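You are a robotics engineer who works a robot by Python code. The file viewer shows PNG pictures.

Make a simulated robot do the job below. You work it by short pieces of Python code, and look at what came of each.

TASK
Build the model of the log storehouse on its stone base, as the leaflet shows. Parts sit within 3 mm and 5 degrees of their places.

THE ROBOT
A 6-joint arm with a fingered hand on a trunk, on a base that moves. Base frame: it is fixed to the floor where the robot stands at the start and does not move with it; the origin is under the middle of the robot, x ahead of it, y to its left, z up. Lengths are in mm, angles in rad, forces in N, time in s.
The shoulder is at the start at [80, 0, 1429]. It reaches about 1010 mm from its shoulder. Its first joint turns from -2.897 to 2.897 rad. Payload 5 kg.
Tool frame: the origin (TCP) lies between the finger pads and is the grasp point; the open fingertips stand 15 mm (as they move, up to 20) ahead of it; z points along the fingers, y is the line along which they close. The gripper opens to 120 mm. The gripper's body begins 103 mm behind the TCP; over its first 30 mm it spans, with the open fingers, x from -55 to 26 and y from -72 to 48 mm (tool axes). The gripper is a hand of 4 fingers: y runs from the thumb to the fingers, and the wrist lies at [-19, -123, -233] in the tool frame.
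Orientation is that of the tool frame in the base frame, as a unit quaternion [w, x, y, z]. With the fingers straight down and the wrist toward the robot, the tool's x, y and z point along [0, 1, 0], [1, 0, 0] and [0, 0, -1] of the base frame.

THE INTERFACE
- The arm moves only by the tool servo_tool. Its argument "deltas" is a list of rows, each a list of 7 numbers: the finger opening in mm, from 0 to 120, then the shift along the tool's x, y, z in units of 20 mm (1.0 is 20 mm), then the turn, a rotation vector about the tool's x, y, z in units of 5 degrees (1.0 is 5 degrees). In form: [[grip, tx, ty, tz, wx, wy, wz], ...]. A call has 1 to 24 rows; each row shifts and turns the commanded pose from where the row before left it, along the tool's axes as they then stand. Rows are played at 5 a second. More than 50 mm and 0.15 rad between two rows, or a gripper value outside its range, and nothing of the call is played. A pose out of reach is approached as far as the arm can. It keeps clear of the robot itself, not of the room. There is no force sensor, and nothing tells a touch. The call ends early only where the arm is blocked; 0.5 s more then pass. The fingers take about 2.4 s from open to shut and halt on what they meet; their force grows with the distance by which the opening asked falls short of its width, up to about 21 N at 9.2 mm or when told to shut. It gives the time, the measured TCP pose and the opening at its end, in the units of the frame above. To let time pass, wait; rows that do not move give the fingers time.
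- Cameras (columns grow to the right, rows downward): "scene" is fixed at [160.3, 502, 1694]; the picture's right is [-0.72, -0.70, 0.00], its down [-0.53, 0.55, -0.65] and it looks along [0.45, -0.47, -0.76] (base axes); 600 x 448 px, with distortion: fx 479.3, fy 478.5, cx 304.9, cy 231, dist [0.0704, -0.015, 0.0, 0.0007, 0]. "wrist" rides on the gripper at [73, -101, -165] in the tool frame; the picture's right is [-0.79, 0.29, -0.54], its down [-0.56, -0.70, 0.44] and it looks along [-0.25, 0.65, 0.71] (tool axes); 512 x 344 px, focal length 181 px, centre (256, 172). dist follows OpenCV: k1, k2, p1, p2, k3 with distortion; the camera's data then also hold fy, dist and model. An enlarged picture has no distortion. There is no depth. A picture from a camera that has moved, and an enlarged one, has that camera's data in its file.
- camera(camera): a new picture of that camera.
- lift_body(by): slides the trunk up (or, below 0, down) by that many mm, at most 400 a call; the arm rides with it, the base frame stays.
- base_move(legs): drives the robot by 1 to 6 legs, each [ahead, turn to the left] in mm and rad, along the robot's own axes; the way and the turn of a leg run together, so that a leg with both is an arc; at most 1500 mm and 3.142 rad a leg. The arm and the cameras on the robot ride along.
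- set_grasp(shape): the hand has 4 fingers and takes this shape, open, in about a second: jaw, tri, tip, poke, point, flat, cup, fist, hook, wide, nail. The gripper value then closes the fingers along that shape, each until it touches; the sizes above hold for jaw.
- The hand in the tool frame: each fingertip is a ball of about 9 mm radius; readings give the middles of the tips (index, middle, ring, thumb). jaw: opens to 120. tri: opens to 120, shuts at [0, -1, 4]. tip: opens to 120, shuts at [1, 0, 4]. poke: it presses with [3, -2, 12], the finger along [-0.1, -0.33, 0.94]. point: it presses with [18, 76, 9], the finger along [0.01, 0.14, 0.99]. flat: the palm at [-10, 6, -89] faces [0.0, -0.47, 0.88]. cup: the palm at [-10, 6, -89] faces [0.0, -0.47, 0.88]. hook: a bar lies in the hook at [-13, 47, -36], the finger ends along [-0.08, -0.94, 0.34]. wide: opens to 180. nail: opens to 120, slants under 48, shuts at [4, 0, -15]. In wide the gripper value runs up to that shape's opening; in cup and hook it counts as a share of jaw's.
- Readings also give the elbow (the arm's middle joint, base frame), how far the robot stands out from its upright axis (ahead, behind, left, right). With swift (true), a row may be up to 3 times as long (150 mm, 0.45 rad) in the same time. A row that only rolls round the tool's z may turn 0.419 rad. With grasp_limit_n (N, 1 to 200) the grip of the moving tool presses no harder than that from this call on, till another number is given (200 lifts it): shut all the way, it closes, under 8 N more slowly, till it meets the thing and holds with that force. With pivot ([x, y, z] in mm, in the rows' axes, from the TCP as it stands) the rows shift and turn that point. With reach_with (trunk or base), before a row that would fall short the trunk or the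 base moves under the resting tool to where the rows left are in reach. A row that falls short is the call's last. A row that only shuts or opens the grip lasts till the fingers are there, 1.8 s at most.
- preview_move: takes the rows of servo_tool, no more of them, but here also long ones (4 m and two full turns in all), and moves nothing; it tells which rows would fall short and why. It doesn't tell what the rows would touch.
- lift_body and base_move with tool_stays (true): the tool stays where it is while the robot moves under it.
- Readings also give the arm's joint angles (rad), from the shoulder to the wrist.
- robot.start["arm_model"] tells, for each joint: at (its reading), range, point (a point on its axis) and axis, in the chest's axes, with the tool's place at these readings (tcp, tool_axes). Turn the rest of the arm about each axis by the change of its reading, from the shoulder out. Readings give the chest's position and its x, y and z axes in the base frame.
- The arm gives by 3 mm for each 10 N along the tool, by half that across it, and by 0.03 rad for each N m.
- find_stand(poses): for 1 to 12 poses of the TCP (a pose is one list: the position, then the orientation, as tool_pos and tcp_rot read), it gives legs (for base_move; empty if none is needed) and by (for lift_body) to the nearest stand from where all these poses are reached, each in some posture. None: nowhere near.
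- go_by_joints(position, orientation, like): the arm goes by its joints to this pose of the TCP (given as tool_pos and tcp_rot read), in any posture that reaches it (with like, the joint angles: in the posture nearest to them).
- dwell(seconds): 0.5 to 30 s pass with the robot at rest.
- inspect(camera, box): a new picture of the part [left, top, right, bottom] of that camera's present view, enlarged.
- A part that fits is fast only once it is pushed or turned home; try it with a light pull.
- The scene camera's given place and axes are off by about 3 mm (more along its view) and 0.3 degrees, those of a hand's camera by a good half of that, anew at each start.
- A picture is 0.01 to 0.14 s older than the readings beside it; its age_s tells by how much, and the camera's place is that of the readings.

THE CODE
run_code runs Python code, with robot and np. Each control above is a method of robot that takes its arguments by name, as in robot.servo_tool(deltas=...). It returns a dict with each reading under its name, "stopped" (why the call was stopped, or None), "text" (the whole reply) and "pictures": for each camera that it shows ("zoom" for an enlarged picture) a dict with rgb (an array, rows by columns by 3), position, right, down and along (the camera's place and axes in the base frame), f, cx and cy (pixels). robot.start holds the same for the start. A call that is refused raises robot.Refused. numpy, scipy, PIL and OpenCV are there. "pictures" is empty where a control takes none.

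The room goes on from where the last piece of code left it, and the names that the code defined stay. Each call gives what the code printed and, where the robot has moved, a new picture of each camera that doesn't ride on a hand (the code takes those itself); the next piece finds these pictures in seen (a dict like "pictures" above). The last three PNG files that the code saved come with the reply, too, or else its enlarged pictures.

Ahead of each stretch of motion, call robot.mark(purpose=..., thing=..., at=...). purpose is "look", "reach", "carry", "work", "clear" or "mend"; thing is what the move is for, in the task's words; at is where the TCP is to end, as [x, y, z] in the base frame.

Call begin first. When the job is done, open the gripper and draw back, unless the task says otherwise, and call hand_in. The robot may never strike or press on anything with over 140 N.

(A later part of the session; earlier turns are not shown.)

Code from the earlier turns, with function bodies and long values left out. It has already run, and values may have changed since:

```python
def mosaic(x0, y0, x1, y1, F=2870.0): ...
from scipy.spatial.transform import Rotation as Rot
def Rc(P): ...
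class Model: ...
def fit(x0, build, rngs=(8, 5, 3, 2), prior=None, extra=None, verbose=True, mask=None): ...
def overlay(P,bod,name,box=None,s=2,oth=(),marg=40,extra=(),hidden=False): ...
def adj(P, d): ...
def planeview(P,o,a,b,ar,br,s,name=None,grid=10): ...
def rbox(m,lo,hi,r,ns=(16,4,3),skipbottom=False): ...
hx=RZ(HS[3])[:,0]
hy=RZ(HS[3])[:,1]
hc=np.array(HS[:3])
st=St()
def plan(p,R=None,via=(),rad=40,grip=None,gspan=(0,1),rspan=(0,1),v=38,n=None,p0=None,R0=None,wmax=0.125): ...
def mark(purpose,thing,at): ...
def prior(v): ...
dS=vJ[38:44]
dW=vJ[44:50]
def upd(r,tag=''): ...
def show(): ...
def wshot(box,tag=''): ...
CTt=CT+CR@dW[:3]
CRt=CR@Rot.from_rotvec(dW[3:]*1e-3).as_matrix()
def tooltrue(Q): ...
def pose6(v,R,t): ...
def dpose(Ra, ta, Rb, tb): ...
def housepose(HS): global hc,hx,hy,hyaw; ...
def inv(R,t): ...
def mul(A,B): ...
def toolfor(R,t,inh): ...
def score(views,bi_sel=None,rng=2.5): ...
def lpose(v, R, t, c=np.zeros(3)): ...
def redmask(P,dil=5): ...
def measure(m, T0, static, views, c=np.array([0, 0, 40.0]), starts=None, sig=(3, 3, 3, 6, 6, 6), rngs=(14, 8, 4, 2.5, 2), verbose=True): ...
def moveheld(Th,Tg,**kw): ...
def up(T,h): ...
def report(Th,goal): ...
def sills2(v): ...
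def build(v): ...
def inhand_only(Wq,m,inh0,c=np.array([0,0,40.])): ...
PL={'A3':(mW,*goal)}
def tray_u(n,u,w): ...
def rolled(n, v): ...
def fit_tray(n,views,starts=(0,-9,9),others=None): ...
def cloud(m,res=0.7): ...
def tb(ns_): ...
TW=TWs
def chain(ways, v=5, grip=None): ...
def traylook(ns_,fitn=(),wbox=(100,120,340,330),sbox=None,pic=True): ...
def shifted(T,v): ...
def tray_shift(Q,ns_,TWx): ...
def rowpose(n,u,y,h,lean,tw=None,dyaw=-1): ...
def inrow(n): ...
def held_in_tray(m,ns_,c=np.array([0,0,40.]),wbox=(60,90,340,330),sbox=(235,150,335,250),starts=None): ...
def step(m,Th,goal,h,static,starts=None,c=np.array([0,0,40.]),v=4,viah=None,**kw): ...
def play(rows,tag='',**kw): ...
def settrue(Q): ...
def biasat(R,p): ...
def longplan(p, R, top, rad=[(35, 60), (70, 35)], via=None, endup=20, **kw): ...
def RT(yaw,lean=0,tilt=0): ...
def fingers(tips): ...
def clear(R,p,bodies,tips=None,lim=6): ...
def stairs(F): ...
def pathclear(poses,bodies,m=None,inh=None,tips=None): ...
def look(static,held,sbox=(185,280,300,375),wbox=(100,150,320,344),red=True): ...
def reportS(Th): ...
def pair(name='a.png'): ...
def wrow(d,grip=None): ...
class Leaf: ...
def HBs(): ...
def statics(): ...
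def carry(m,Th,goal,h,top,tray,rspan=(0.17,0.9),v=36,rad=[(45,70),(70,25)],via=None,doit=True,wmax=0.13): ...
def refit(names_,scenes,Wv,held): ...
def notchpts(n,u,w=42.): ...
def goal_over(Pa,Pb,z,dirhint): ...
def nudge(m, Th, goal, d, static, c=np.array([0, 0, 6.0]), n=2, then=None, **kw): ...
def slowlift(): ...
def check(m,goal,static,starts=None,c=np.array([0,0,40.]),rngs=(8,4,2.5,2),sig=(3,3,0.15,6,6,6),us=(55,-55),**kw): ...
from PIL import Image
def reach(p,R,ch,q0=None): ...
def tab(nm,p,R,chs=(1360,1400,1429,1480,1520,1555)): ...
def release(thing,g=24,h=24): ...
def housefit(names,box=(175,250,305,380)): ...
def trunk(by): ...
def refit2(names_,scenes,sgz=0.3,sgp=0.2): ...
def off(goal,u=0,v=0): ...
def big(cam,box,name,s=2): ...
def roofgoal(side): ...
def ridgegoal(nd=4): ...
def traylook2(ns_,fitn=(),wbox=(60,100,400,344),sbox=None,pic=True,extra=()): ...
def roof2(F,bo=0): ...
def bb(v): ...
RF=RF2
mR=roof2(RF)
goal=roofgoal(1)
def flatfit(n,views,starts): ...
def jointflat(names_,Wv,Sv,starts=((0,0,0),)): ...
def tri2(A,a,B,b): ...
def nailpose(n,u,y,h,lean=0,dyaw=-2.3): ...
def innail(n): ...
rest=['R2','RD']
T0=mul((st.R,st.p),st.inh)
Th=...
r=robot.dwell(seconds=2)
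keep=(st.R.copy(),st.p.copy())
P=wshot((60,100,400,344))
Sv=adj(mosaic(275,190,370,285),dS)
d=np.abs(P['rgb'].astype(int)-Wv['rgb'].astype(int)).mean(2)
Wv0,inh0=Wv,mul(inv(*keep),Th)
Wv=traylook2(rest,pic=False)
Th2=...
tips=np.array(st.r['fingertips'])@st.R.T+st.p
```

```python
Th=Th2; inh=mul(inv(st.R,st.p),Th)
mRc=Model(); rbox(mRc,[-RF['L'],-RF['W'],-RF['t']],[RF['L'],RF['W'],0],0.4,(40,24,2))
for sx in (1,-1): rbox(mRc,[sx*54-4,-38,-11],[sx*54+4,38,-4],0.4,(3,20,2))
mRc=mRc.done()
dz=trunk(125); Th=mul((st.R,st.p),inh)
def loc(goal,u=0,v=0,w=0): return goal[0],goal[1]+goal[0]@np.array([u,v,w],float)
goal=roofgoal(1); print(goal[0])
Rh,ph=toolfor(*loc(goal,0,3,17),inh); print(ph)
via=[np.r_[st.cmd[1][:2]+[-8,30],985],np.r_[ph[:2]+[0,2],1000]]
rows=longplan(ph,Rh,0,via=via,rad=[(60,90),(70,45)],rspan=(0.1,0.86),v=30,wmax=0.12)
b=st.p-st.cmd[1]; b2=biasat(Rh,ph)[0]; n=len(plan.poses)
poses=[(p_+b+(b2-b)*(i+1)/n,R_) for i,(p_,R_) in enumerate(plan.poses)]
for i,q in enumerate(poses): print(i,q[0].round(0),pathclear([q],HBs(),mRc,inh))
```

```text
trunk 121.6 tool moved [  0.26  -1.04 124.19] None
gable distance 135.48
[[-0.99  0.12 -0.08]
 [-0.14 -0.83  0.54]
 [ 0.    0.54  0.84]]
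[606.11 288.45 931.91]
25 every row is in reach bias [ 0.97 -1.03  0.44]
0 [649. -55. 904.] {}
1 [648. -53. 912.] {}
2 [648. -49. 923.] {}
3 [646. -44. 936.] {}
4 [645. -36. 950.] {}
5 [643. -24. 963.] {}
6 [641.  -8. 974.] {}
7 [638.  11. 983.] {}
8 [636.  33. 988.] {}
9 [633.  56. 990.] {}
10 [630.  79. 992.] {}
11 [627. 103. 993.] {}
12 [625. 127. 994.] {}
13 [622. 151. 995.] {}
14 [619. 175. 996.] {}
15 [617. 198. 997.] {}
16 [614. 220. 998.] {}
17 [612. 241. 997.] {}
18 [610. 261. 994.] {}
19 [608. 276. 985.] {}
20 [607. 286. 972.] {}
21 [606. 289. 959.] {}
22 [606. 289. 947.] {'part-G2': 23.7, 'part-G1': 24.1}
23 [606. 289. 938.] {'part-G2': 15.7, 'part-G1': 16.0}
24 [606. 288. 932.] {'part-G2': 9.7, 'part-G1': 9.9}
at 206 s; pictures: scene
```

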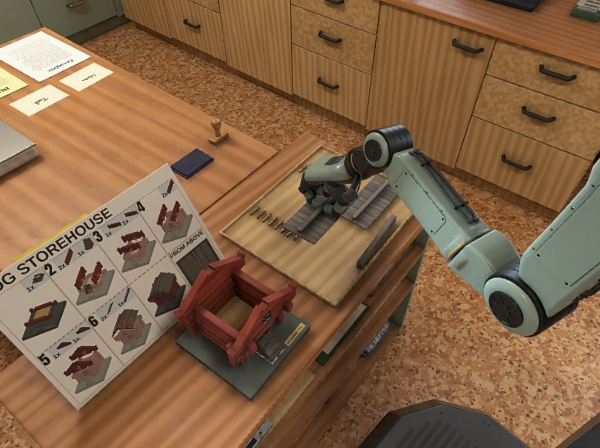

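```python
via=[np.r_[st.cmd[1][:2]+[-8,30],978],np.r_[ph[:2]+[0,2],992]]
rows=longplan(ph,Rh,0,via=via,rad=[(60,90),(70,45)],rspan=(0.1,0.86),v=31,wmax=0.125); n=len(plan.poses)
poses=[(p_+b+(b2-b)*(i+1)/n,R_) for i,(p_,R_) in enumerate(plan.poses)]
o=pathclear(poses[:-2],HBs(),mRc,inh); print(o)
def checkR(m,goal,static,starts=None,c=np.array([0,0,9.]),rngs=(10,6,4,2.5,2),sig=(3,3,3,6,6,6),sbox=(165,245,290,370),wbox=(60,60,400,344)):
    SM=mosaic(*sbox); Sv=adj(SM,dS); P=wshot(wbox); P['k']=1.4
    Pr=dict(P); Pr['mask']=P['mask']|~redmask(P)
    held=[(m,*mul(st.pred,st.inh))]; best=None; Rn,pn=st.pred; Rq=Rn@CRt; pq=pn+Rn@CTt
    for w0 in [dW,dW+[0,-2.2,0.8,0,0,0],np.r_[Rc(P).T@(pq-P['position']),1e3*Rot.from_matrix(Rc(P).T@Rq).as_rotvec()]]:
        b=lambda w:[(adj(Pr,w),static,held)]
        w=fit(w0,b,rngs=(12,6,3,2),prior=lambda w:(w-dW)/np.array([2,2,2,3,3,3.]),verbose=False); s_,n=score(b(w))
        if best is None or s_>best[0]: best=(s_,n,w,fit.sd)
    print('wrist fit',round(best[0]),best[1],best[2]-dW,'sd',best[3])
    Wv=adj(P,best[2]); settrue(Wv); print('tool vs commanded',st.p-st.pred[1],np.degrees(Rot.from_matrix(st.R@st.pred[0].T).as_rotvec()))
    Th=measure(m,mul((st.R,st.p),st.inh),static,[Sv,Wv],starts=starts,c=c,rngs=rngs,sig=sig)
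    print('held vs goal',dpose(*Th,*goal),'in hand change',dpose(*mul(inv(st.R,st.p),Th),*st.inh))
    for u in (67.5,-67.5):
        for v_ in ((-RF['W'],RF['W']) if m is mR else (0,)): print('  corner',u,round(v_),goal[0].T@(Th[1]+Th[0]@np.array([u,v_,0])-goal[1])-[u,v_,0])
    gs=[PL['G1'],PL['G2']]
    overlay(Sv,[(m,*Th)]+gs,'t1.png',oth=static,s=1.3); overlay(Wv,[(m,*Th)]+gs,'t2.png',oth=static,s=0.75); pair()
    st.Sv,st.Wv=Sv,Wv
    return Th
if min(o.values(),default=99)>10:
    play(rows,'carry'); st.pred=st.next; st.inh=inh
    STAT=statics()
    Th=checkR(mR,goal,STAT,starts=[[0,0,0,a,0,b] for a in (-3,0,3) for b in (-2,2)])
```

```text
24 every row is in reach bias [ 0.97 -1.03  0.44]
{'part-G1': 21.1, 'part-G2': 24.0}
t 211.8 p [607.2  287.23 935.87] read-cam [-2.9  -0.83 -0.67] zyx [96.85 30.03 -1.11] grip 6.8 tips [[5.2, 10.2, -15.1], [-11.2, -2.4, -69.3], [-33.0, -4.6, -77.4], [4.3, -15.2, -15.7]] q [-0.565, 0.456, 0.0, 1.375, 0.103, -1.763, -1.108] chest [71.8, -0.0, 1496.4]
cam-chain [ 2.06 -2.25  4.4 ] [-0.16 -0.27 -0.05]
tile (344, 512, 3) 1087.9 -352.3 -688.4 314.6666666666667 286.6666666666667
wrist fit 255 325 [-0.82 -1.4   0.86 -1.85 -2.31  0.18] sd [0.18 0.14 0.12 0.56 0.62 0.51]
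visual-chain [ 0.65 -2.08  3.26] [-0.32 -0.24 -0.09]
tool vs commanded [-0.33 -1.06  2.82] [-0.11 -0.07  0.02]
   [ 0.02 -0.01 -0.56 -1.07 -0.2   0.25] 144.8 234
   [ 0.02 -0.01 -0.56 -1.07 -0.2   0.25] 144.8 234
   [ 0.02 -0.01 -0.56 -1.07 -0.2   0.25] 144.8 234
   [ 0.02 -0.01 -0.56 -1.07 -0.2   0.25] 144.8 234
   [ 0.02 -0.01 -0.56 -1.07 -0.2   0.25] 144.8 234
   [ 0.02 -0.01 -0.56 -1.07 -0.2   0.25] 144.8 234
sd [0.04 0.05 0.09 0.12 0.08 0.04]
held vs goal [ 0.53  5.19 18.26 -0.95 -0.14  0.24] in hand change [ 0.05 -0.17 -0.55 -1.07 -0.2   0.25]
  corner 67.5 -44 [ 0.71  5.48 19.16]
  corner 67.5 44 [ 0.35  5.47 17.7 ]
  corner -67.5 -44 [ 0.72  4.9  18.83]
  corner -67.5 44 [ 0.35  4.89 17.37]
at 212 s; pictures: scene, a.png
```

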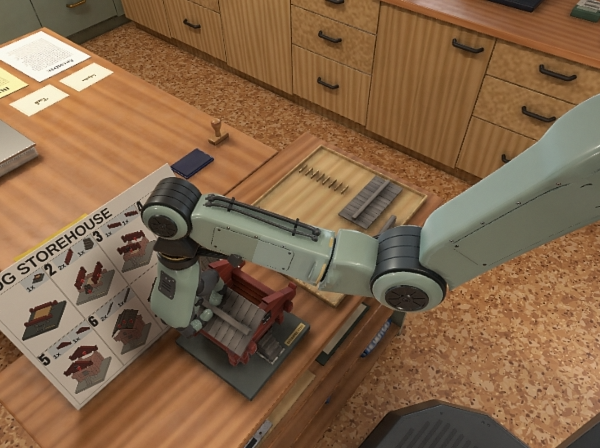

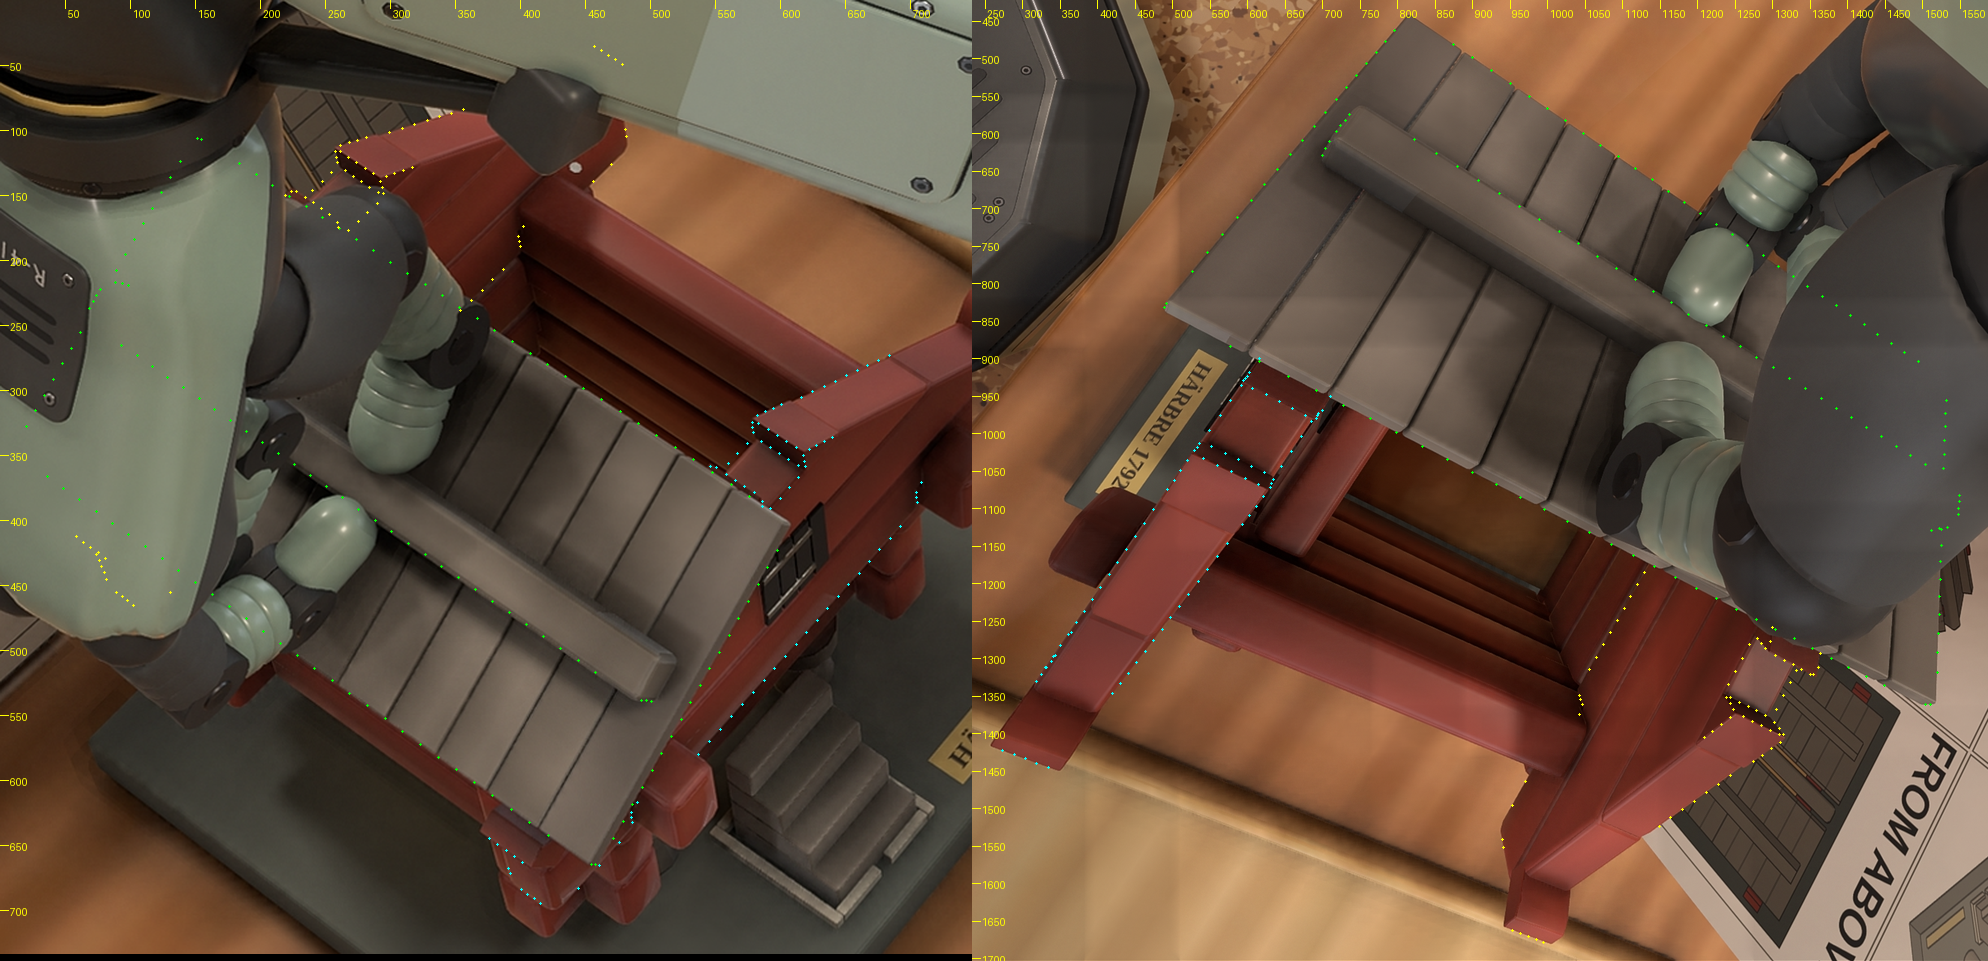

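```python
Q=dict(st.Wv); Q['rgb']=(255*(Q['rgb']/255.)**0.6).astype(np.uint8); Q.pop('g',None)
overlay(Q,[(mR,*Th),PL['G1']],'z1.png',box=[560,850,860,1060],s=4.5)
planeview(Q,Th[1]+Th[0][:,1]*RF['W'],Th[0][:,0],Th[0][:,2],(30,95),(-25,8),20,'z2.png',grid=5)
```

```text
at 212 s; pictures: z1.png, z2.png
```

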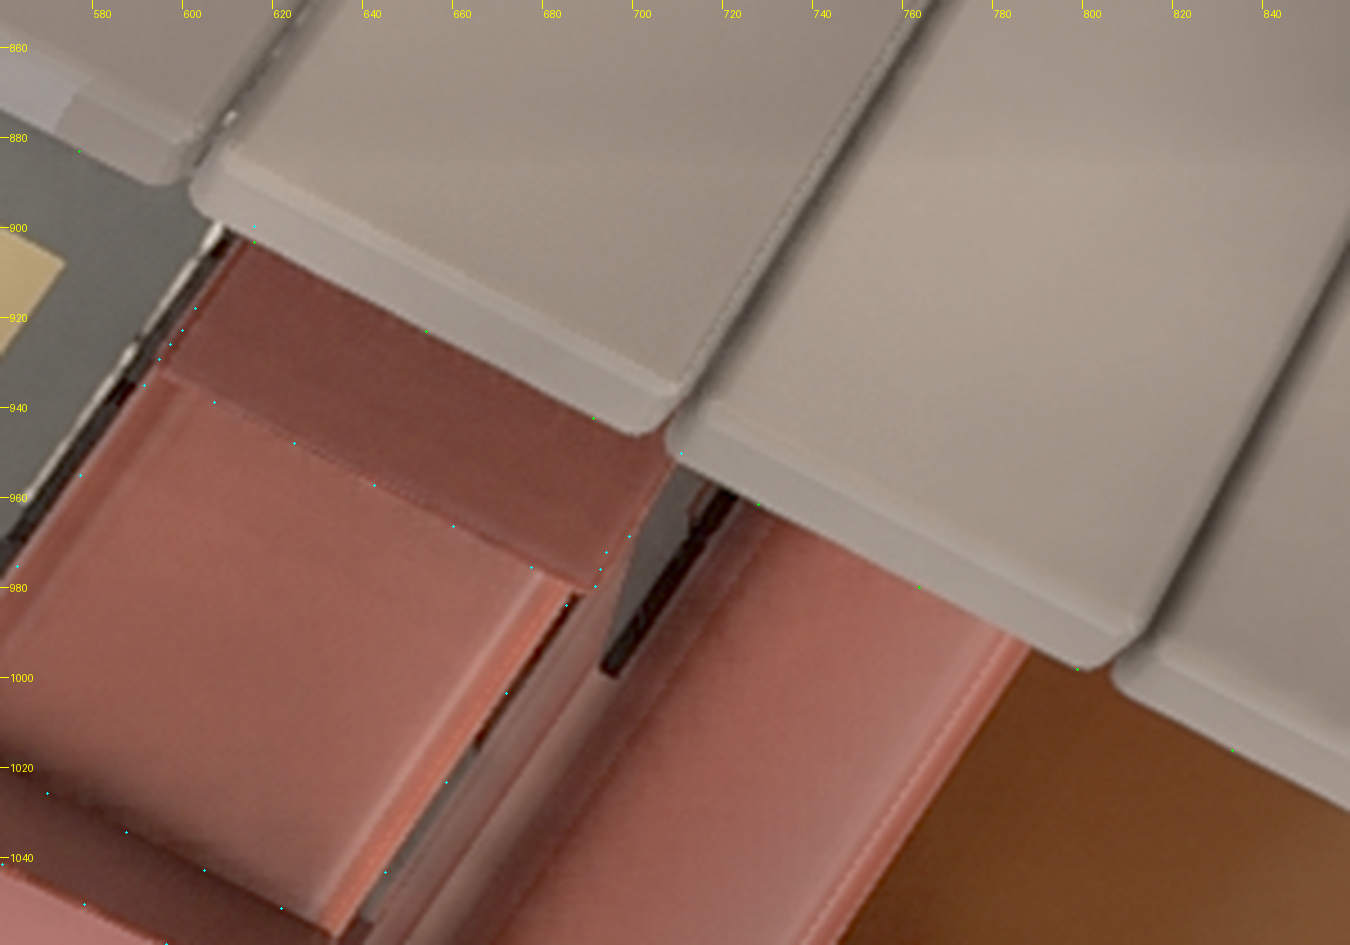

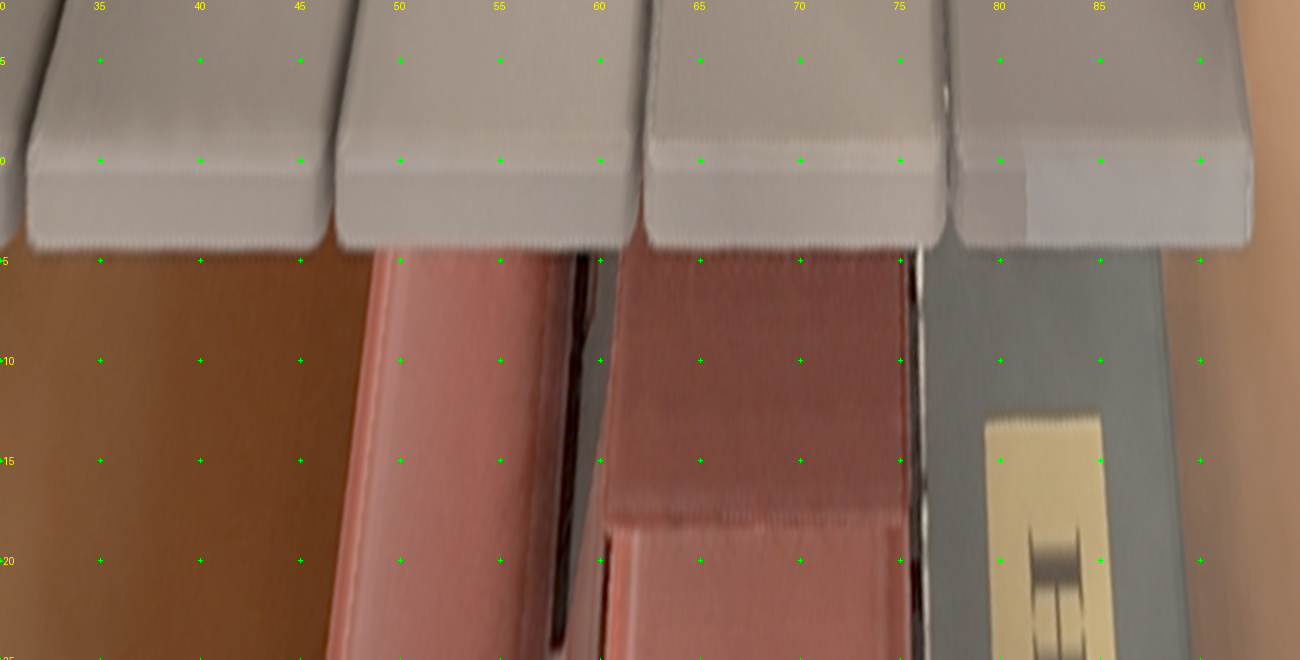

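```python
def stepR(m,Th,goal,ways,static,v=4,**kw):
    inh=mul(inv(st.R,st.p),Th)
    play(chain([toolfor(*loc(goal,*w),inh) for w in ways],v=v)); st.inh=inh
    return checkR(m,goal,static,**kw)
Th=stepR(mR,Th,goal,[(0.3,2.5,8.5)],STAT,v=4)
```

```text
t 212.7 p [606.52 285.08 926.46] read-cam [-2.32 -1.78  0.54] zyx [96.58 30.99 -1.4 ] grip 6.8 tips [[5.2, 10.2, -15.1], [-11.2, -2.4, -69.3], [-33.0, -4.6, -77.4], [4.3, -15.2, -15.7]] q [-0.571, 0.45, 0.0, 1.358, 0.087, -1.744, -1.108] chest [71.8, 0.1, 1496.4]
cam-chain [ 0.71 -1.32  4.62] [-0.17 -0.25 -0.05]
tile (344, 512, 3) 1087.9 -352.3 -688.4 314.6666666666667 286.6666666666667
wrist fit 265 331 [-0.39 -0.34  0.08  1.85 -2.86  0.3 ] sd [0.16 0.12 0.1  0.52 0.58 0.48]
visual-chain [-0.41 -1.36  4.15] [-0.2  -0.05 -0.03]
tool vs commanded [-1.1   0.78  0.87] [0.12 0.18 0.07]
   [ 0.02  0.01 -0.03  0.    0.   -0.03] 149.0 234
sd [0.04 0.05 0.09 0.13 0.07 0.04]
held vs goal [ 1.27  2.23  9.71 -0.14 -0.1   0.12] in hand change [ 0.02  0.01 -0.03  0.    0.   -0.03]
  corner 67.5 -44 [1.37 2.37 9.94]
  corner 67.5 44 [1.18 2.37 9.72]
  corner -67.5 -44 [1.37 2.09 9.7 ]
  corner -67.5 44 [1.18 2.09 9.48]
at 213 s; pictures: scene, a.png
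```

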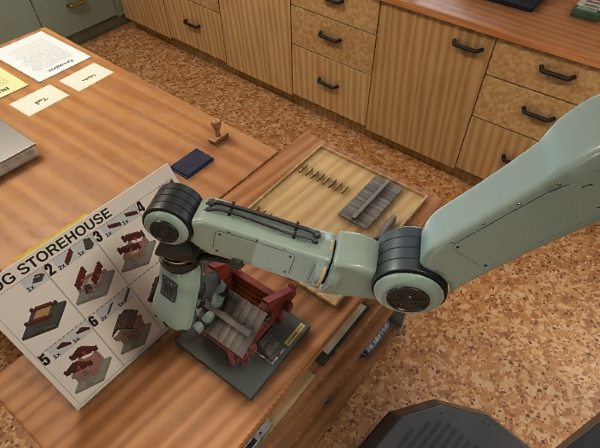

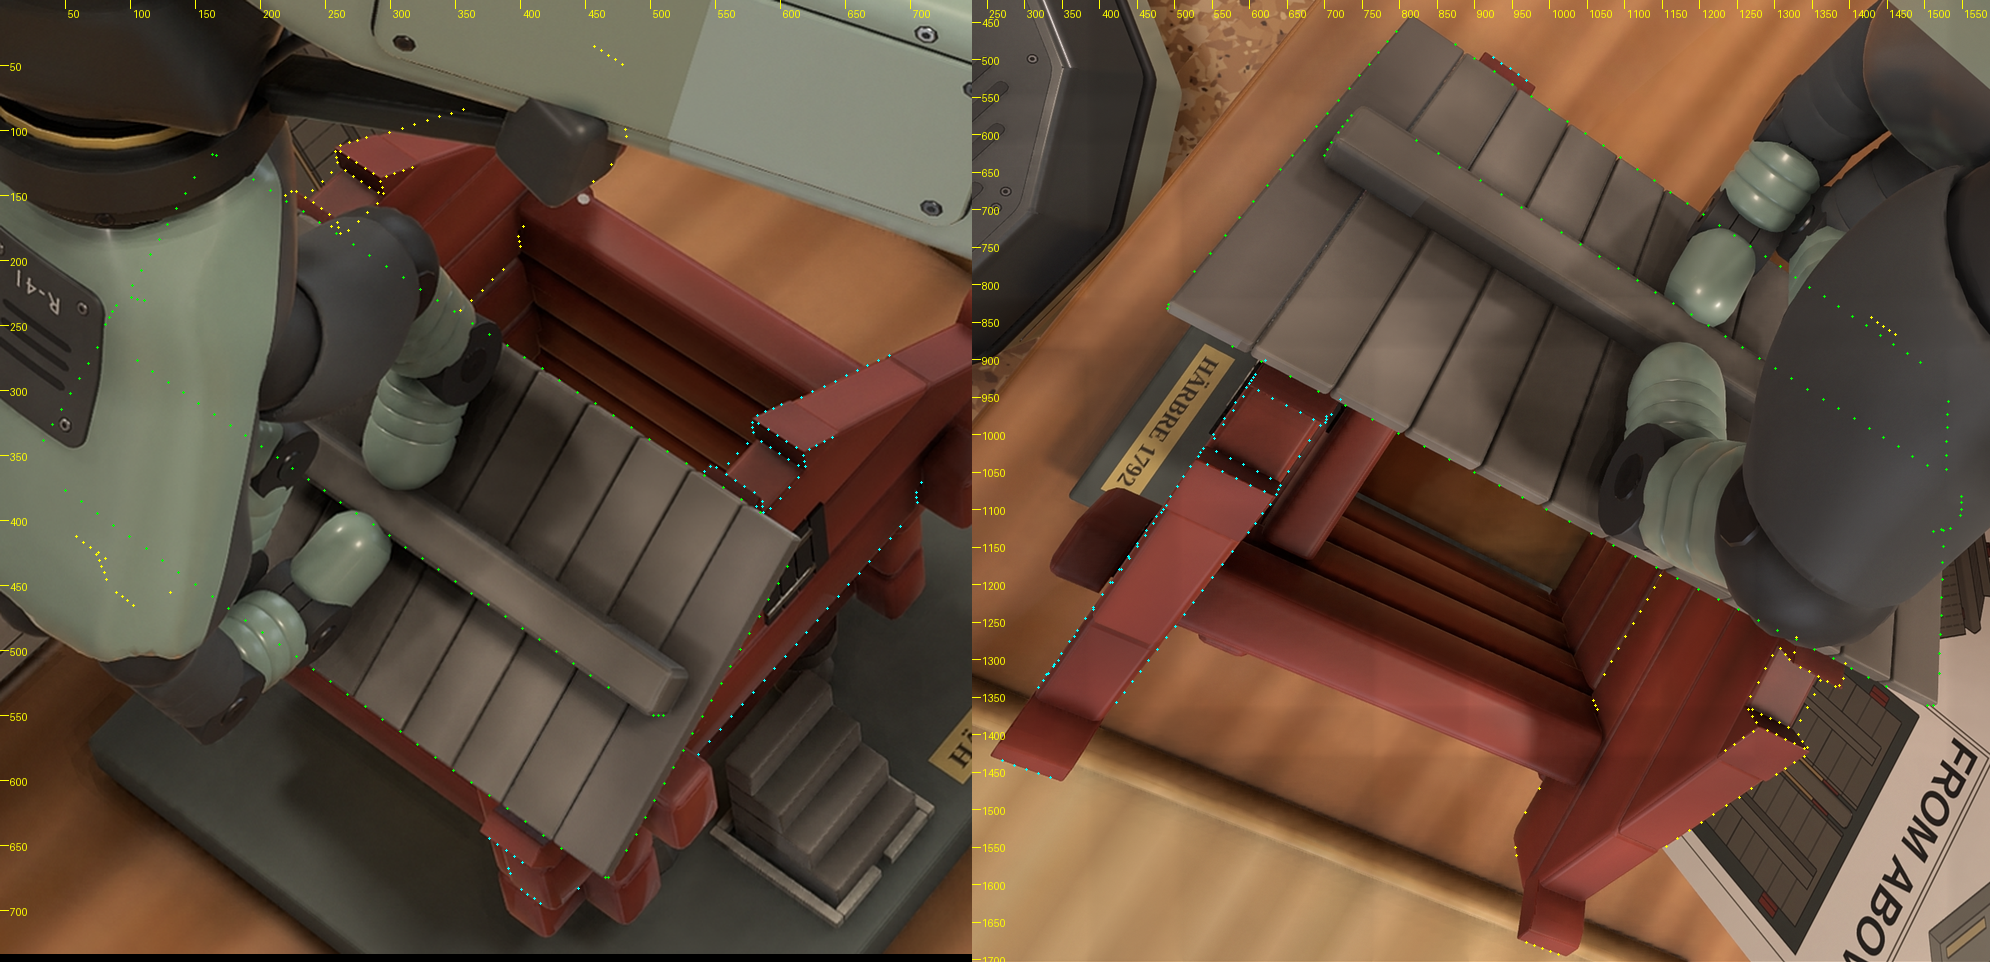

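```python
Th=stepR(mR,Th,goal,[(0.1,1.9,7.5),(0.1,1.4,2.0)],STAT,v=3)
```

```text
t 213.7 p [607.82 280.19 919.82] read-cam [-0.42 -0.19  0.18] zyx [96.76 31.02 -1.37] grip 6.8 tips [[5.2, 10.2, -15.1], [-11.2, -2.4, -69.3], [-33.0, -4.6, -77.4], [4.3, -15.2, -15.7]] q [-0.562, 0.447, 0.0, 1.342, 0.087, -1.724, -1.119] chest [71.8, -0.1, 1496.4]
cam-chain [ 0.34 -2.92  4.9 ] [-0.08 -0.06  0.16]
tile (344, 512, 3) 1087.9 -352.3 -688.4 314.6666666666667 286.6666666666667
wrist fit 253 318 [ 0.21 -1.06  1.02 -0.78  0.29  1.84] sd [0.15 0.11 0.1  0.5  0.59 0.47]
visual-chain [ 0.12 -1.9   4.03] [-0.08 -0.07  0.04]
tool vs commanded [ 0.53 -0.52 -0.13] [ 0.12 -0.02  0.07]
   [ 0.01 -0.01 -0.01 -0.01  0.05 -0.01] 152.2 234
sd [0.04 0.05 0.09 0.13 0.08 0.04]
held vs goal [-0.34  1.84  1.55 -0.12  0.12  0.03] in hand change [ 0.01 -0.01 -0.01 -0.01  0.05 -0.01]
  corner 67.5 -44 [-0.31  1.87  1.5 ]
  corner 67.5 44 [-0.36  1.87  1.32]
  corner -67.5 -44 [-0.31  1.81  1.78]
  corner -67.5 44 [-0.36  1.8   1.59]
at 214 s; pictures: scene, a.png
```

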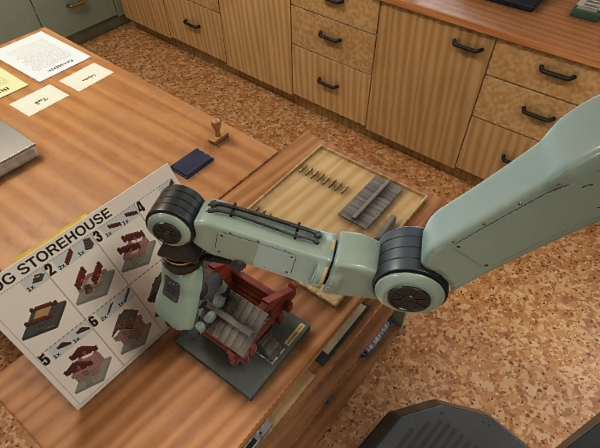

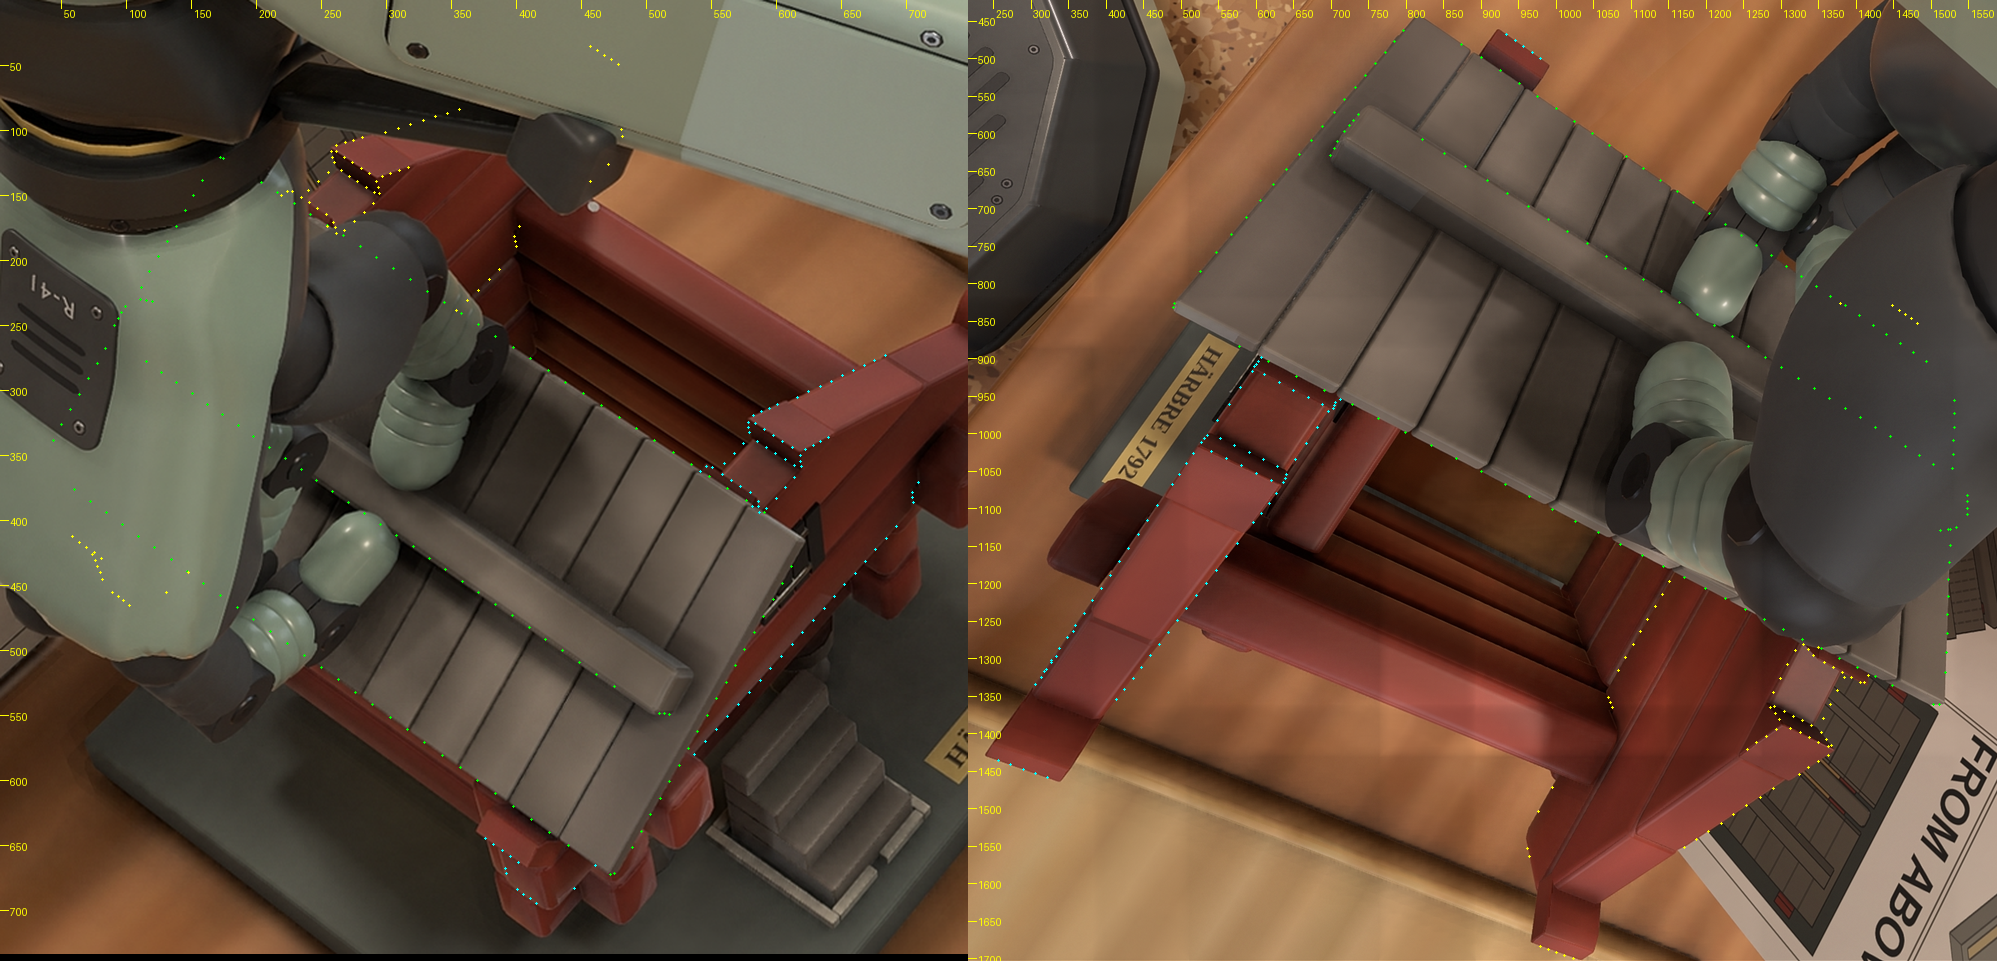

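```python
Th=stepR(mR,Th,goal,[(-0.3,0.1,-0.1)],STAT,v=1.3)
```

```text
t 214.4 p [607.67 281.51 918.6 ] read-cam [-2.67 -2.31 -1.2 ] zyx [96.65 30.96 -1.35] grip 7.2 tips [[5.2, 10.2, -15.1], [-11.2, -2.4, -69.3], [-33.0, -4.6, -77.4], [4.3, -15.2, -15.7]] q [-0.564, 0.447, 0.0, 1.337, 0.087, -1.719, -1.117] chest [71.6, -0.2, 1496.4]
cam-chain [ 0.32 -2.13  6.02] [ 0.1  -0.1   0.13]
tile (344, 512, 3) 1087.9 -352.3 -688.4 314.6666666666667 286.6666666666667
wrist fit 250 316 [-0.91 -0.66  1.46 -0.66 -0.72 -0.35] sd [0.16 0.12 0.1  0.52 0.59 0.48]
visual-chain [-0.42 -2.05  4.33] [ 0.04 -0.1   0.14]
tool vs commanded [-0.54 -0.15  0.29] [ 0.12 -0.02  0.1 ]
   [-0.01  0.05  0.06  0.04  0.07 -0.11] 147.4 234
sd [0.04 0.05 0.09 0.13 0.08 0.04]
held vs goal [ 0.24  0.4   0.16 -0.08  0.16 -0.05] in hand change [-0.03  0.06  0.06  0.04  0.07 -0.11]
  corner 67.5 -44 [0.2  0.33 0.03]
  corner 67.5 44 [ 0.27  0.33 -0.09]
  corner -67.5 -44 [0.2  0.46 0.4 ]
  corner -67.5 44 [0.28 0.46 0.28]
at 214 s; pictures: scene, a.png
```

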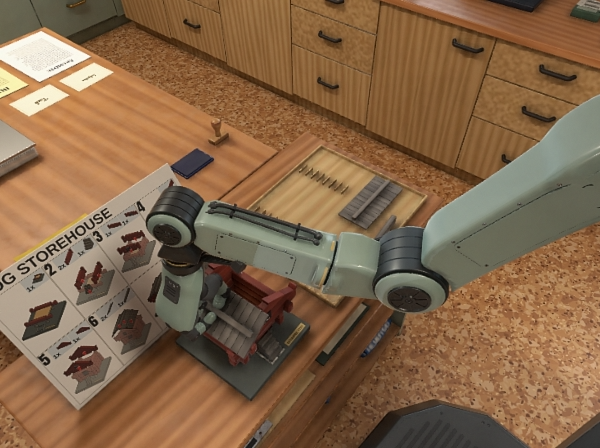

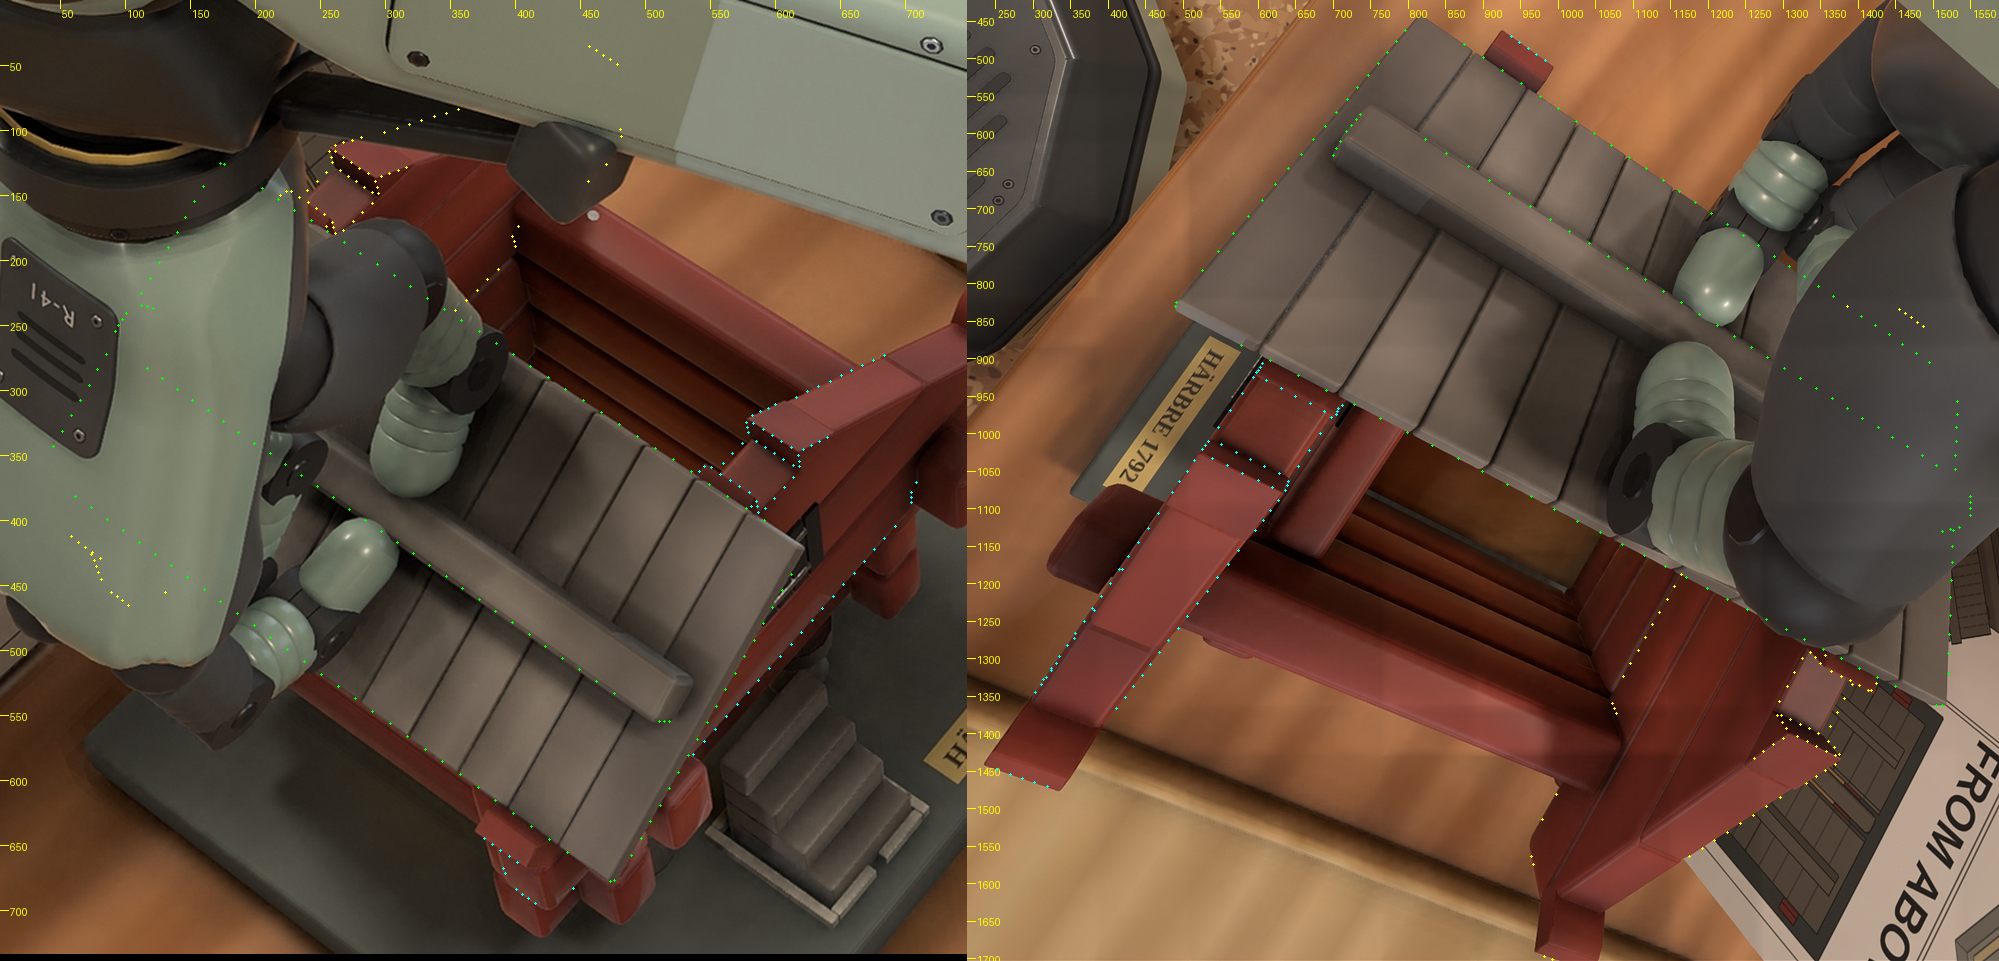

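```python
PL['R1']=(mR,*Th)
fingers_tip=fingers
def fingers(tips):
    i=np.array(tips[0],float);t=np.array(tips[3],float); out=[]
    chs=[('index',[i,i+[0.5,17.5,-10],i+[2,32,-35],np.array([8,37,-91.])],[9.3,9.3,10.3,11]),('thumb',[t,t+[2,-25,-6],t+[5,-30,-46]],[10.3,11,14]),
         ('curled',[np.array(a,float) for a in [(-11,-4,-58),(-12,-2,-38),(-13,30,-40),(-14,40,-97)]],[9,10,11,11]),('curled',[np.array(a,float) for a in [(-33,-8,-66),(-34,-4,-46),(-35,27,-44),(-36,38,-95)]],[9,10,11,11])]
    for nm,ch_,rs in chs:
        for k in range(len(ch_)-1):
            for s in np.linspace(0,1,12): out.append((nm,ch_[k]*(1-s)+ch_[k+1]*s,rs[k]*(1-s)+rs[k+1]*s))
    return out
def releaseN(thing,nrm,g=22,h=22):
    mark('clear',thing,st.p+nrm*h); d=st.R.T@nrm/20
    rows=[[14,0,0,0,0,0,0],[g,*(d*1.0),0,0,0],[g,*(d*1.5),0,0,0],[g,*(d*2.5),0,0,0],[g,*(d*6),0,0,0],[g,*(d*(h-11)),0,0,0]]
    play(rows,'release')
releaseN('first roof plate (step 6)',goal[0][:,2])
Rh,ph=nailpose('R2',0,0,10.3+24,lean=-1,dyaw=-1.5)
mark('reach','second roof plate (step 6)',nailpose('R2',0,0,10.3)[1])
via=[st.cmd[1]+np.array([0,6,42]),np.r_[ph[:2]+[-12,150],962],np.r_[ph[:2],850]]
rows=longplan(ph,Rh,0,via=via,rad=[(30,60),(130,80),(60,35)],rspan=(0.05,0.85),v=44)
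o=pathclear(plan.poses,{**HBs(),**tb(rest)}); print(o)
if min(o.values(),default=99)>6:
    play(rows,'to R2'); st.pred=st.next
    Wv=traylook2(rest)
    print(innail('R2'))
```

```text
t 216.7 p [605.2  295.26 934.14] read-cam [-2.6  -0.16 -1.04] zyx [96.56 30.92 -1.47] grip 22.5 tips [[3.9, 20.0, -14.8], [-10.2, -5.9, -56.2], [-32.5, -8.3, -64.1], [2.8, -21.3, -17.3]] q [-0.588, 0.468, 0.0, 1.351, 0.086, -1.751, -1.091] chest [71.6, -0.0, 1496.4]
cam-chain [-0.53 -0.26  3.11] [ 0.16 -0.2   0.11]
23 every row is in reach bias [-1.99 -4.05  2.02]
{'i-R1': 18.0, 't-R1': 21.7, 'i-R2': 19.2, 't-R2': 15.9}
t 221.7 p [ 659.36 -266.22  791.87] read-cam [ 1.44 -1.58 -0.47] zyx [ 5.19 -1.01 -0.  ] grip 22.5 tips [[3.9, 20.0, -14.8], [-10.2, -5.9, -56.2], [-32.5, -8.3, -64.1], [2.8, -21.3, -17.3]] q [0.665, 0.298, 0.0, 1.1, 0.541, -0.953, -0.969] chest [71.7, -0.4, 1496.4]
cam-chain [-5.12  0.4   6.71] [-0.21 -0.02 -0.22]
tile (344, 512, 3) 1087.9 -352.3 -688.4 314.6666666666667 286.6666666666667
n 130 rms 0.42 per view [(0, 0, 89), (0, 1, 35)]
cam [ 0.91 -0.15  0.03 -2.38 -0.2   0.86] [0.38 0.34 0.14 1.51 1.65 1.06]
visual-chain [-5.09 -0.42  7.07] [-0.22  0.08 -0.32]
tool vs commanded [-3.1   3.63  5.05] [-0.01  0.09 -0.25]
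[ 3.98 -2.6  39.35]
at 222 s; pictures: scene, a.png
```

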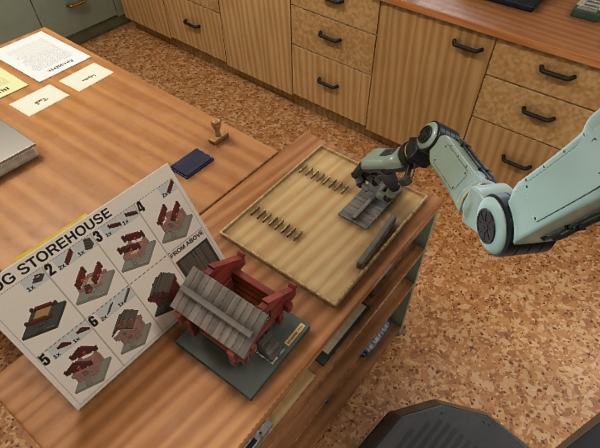

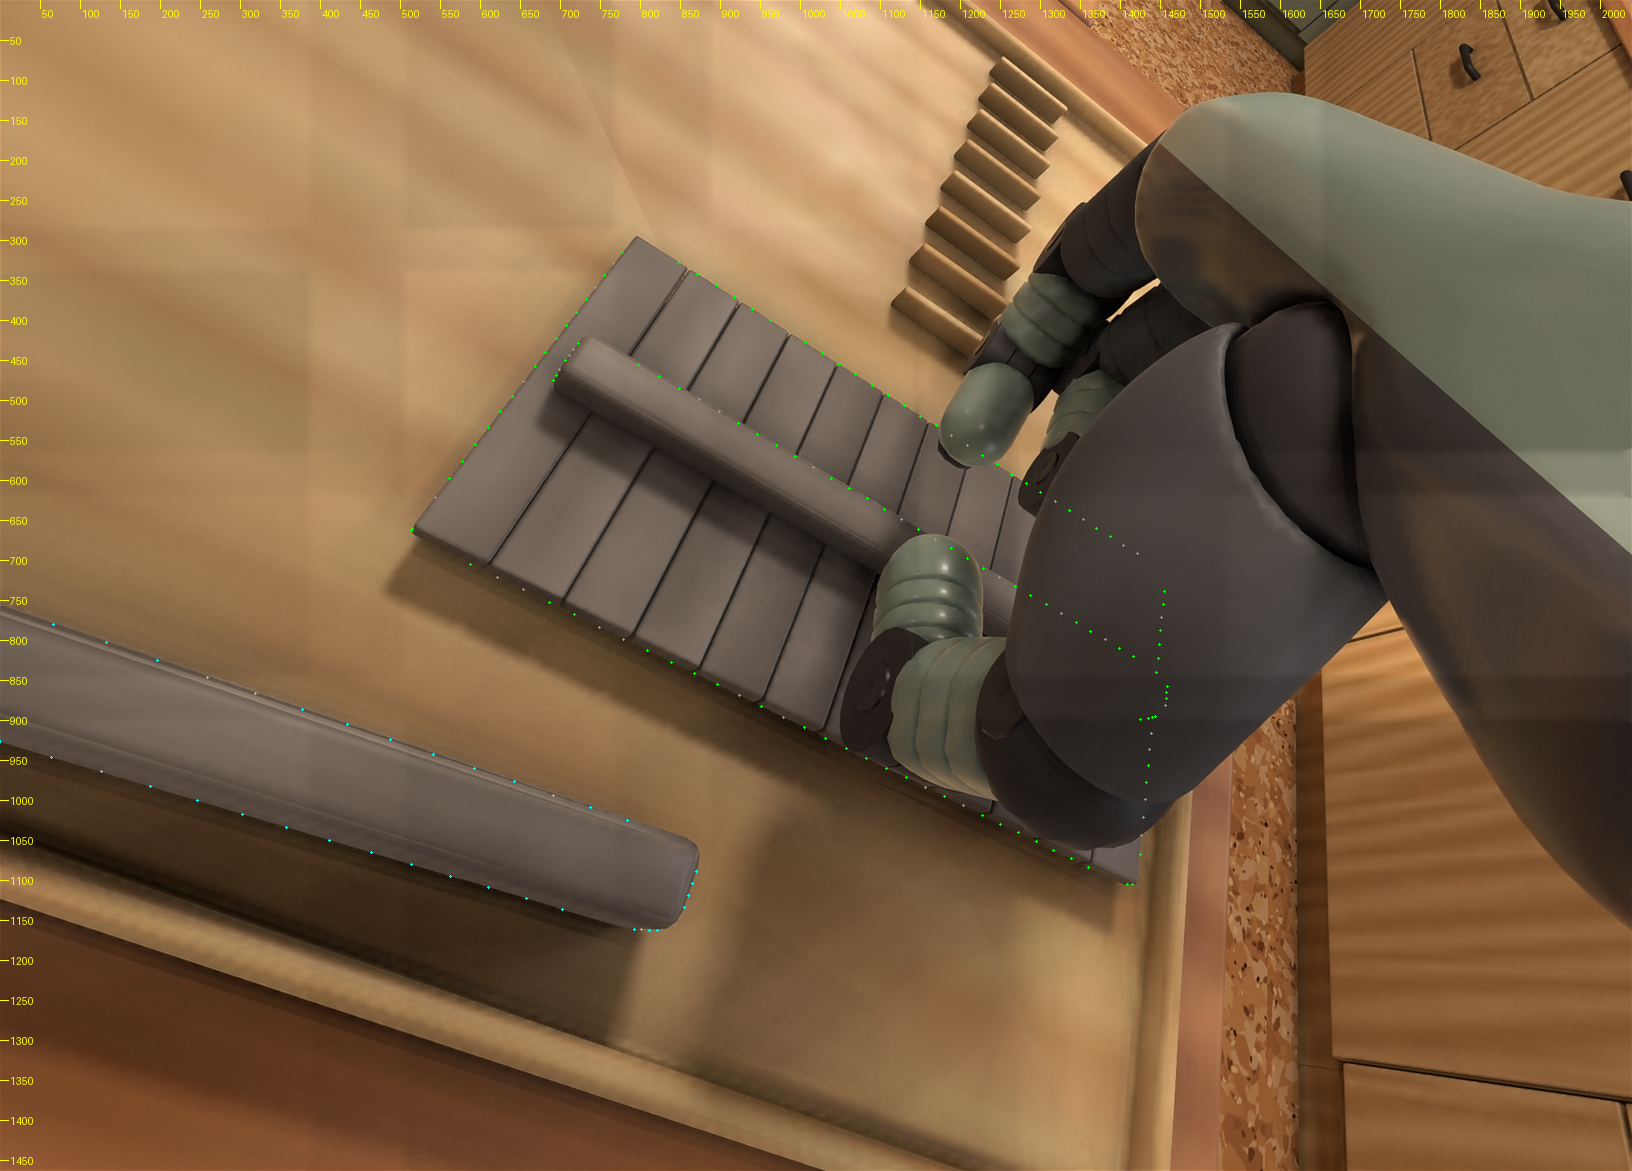

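```python
def housefit2(names,box=(165,230,320,380),sgz=0.3,sgp=0.2,s=1.3):
    SH=adj(mosaic(*box),dS)
    out=refit2(names,[(SH,[])],sgz,sgp); PL.update(out)
    for k,v in PL.items(): print(k, round(hx@(v[2]-hc),2), round(hy@(v[2]-hc),2), round(v[2][2]-hc[2],2), np.round(np.degrees(Rot.from_matrix(v[1]).as_euler('ZYX')),2))
    overlay(SH,[PL[k] for k in PL if k!='ST'],'z1.png',box=[0,0,SH['rgb'].shape[1],SH['rgb'].shape[0]],s=s); return SH
SH=housefit2(['G2','G1','R1'])
print(dpose(*PL['R1'][1:],*roofgoal(1)))
```

```text
n 327 rms 0.39 per view [(0, 0, 79), (0, 1, 94), (0, 2, 136)]
G2 [ 0.11  0.03  0.06 -0.01  0.04  0.02] sd [0.15 0.21 0.28 0.16 0.1  0.13]
G1 [ 0.2   0.02  0.06  0.07  0.06 -0.05] sd [0.15 0.13 0.28 0.11 0.09 0.1 ]
R1 [ 0.08 -0.33  0.16  0.33  0.06 -0.08] sd [0.14 0.09 0.28 0.21 0.09 0.05]
A3 0.45 55.11 0.06 [-171.87    0.33   -0.22]
A1 0.68 -55.69 -0.03 [-172.13    0.11    0.27]
ST -89.55 -1.1 -25.6 [7.83 0.   0.  ]
B1 54.31 0.04 24.18 [97.37  0.09 -0.34]
B3 -55.99 -0.45 23.9 [97.38  0.05  0.31]
A2 -0.27 54.69 47.69 [-171.4     0.28   -0.1 ]
B2 -1.48 -55.22 47.6 [-171.56    0.07   -0.61]
G2 54.39 -0.36 71.6 [97.39  0.09  0.08]
G1 -80.85 -0.72 71.52 [97.64  0.01  0.2 ]
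R1 -13.13 49.58 128.54 [-171.93    0.25   33.26]
gable distance 135.35
[ 0.31  0.29  0.2   0.21  0.23 -0.09]
at 222 s; pictures: z1.png
```

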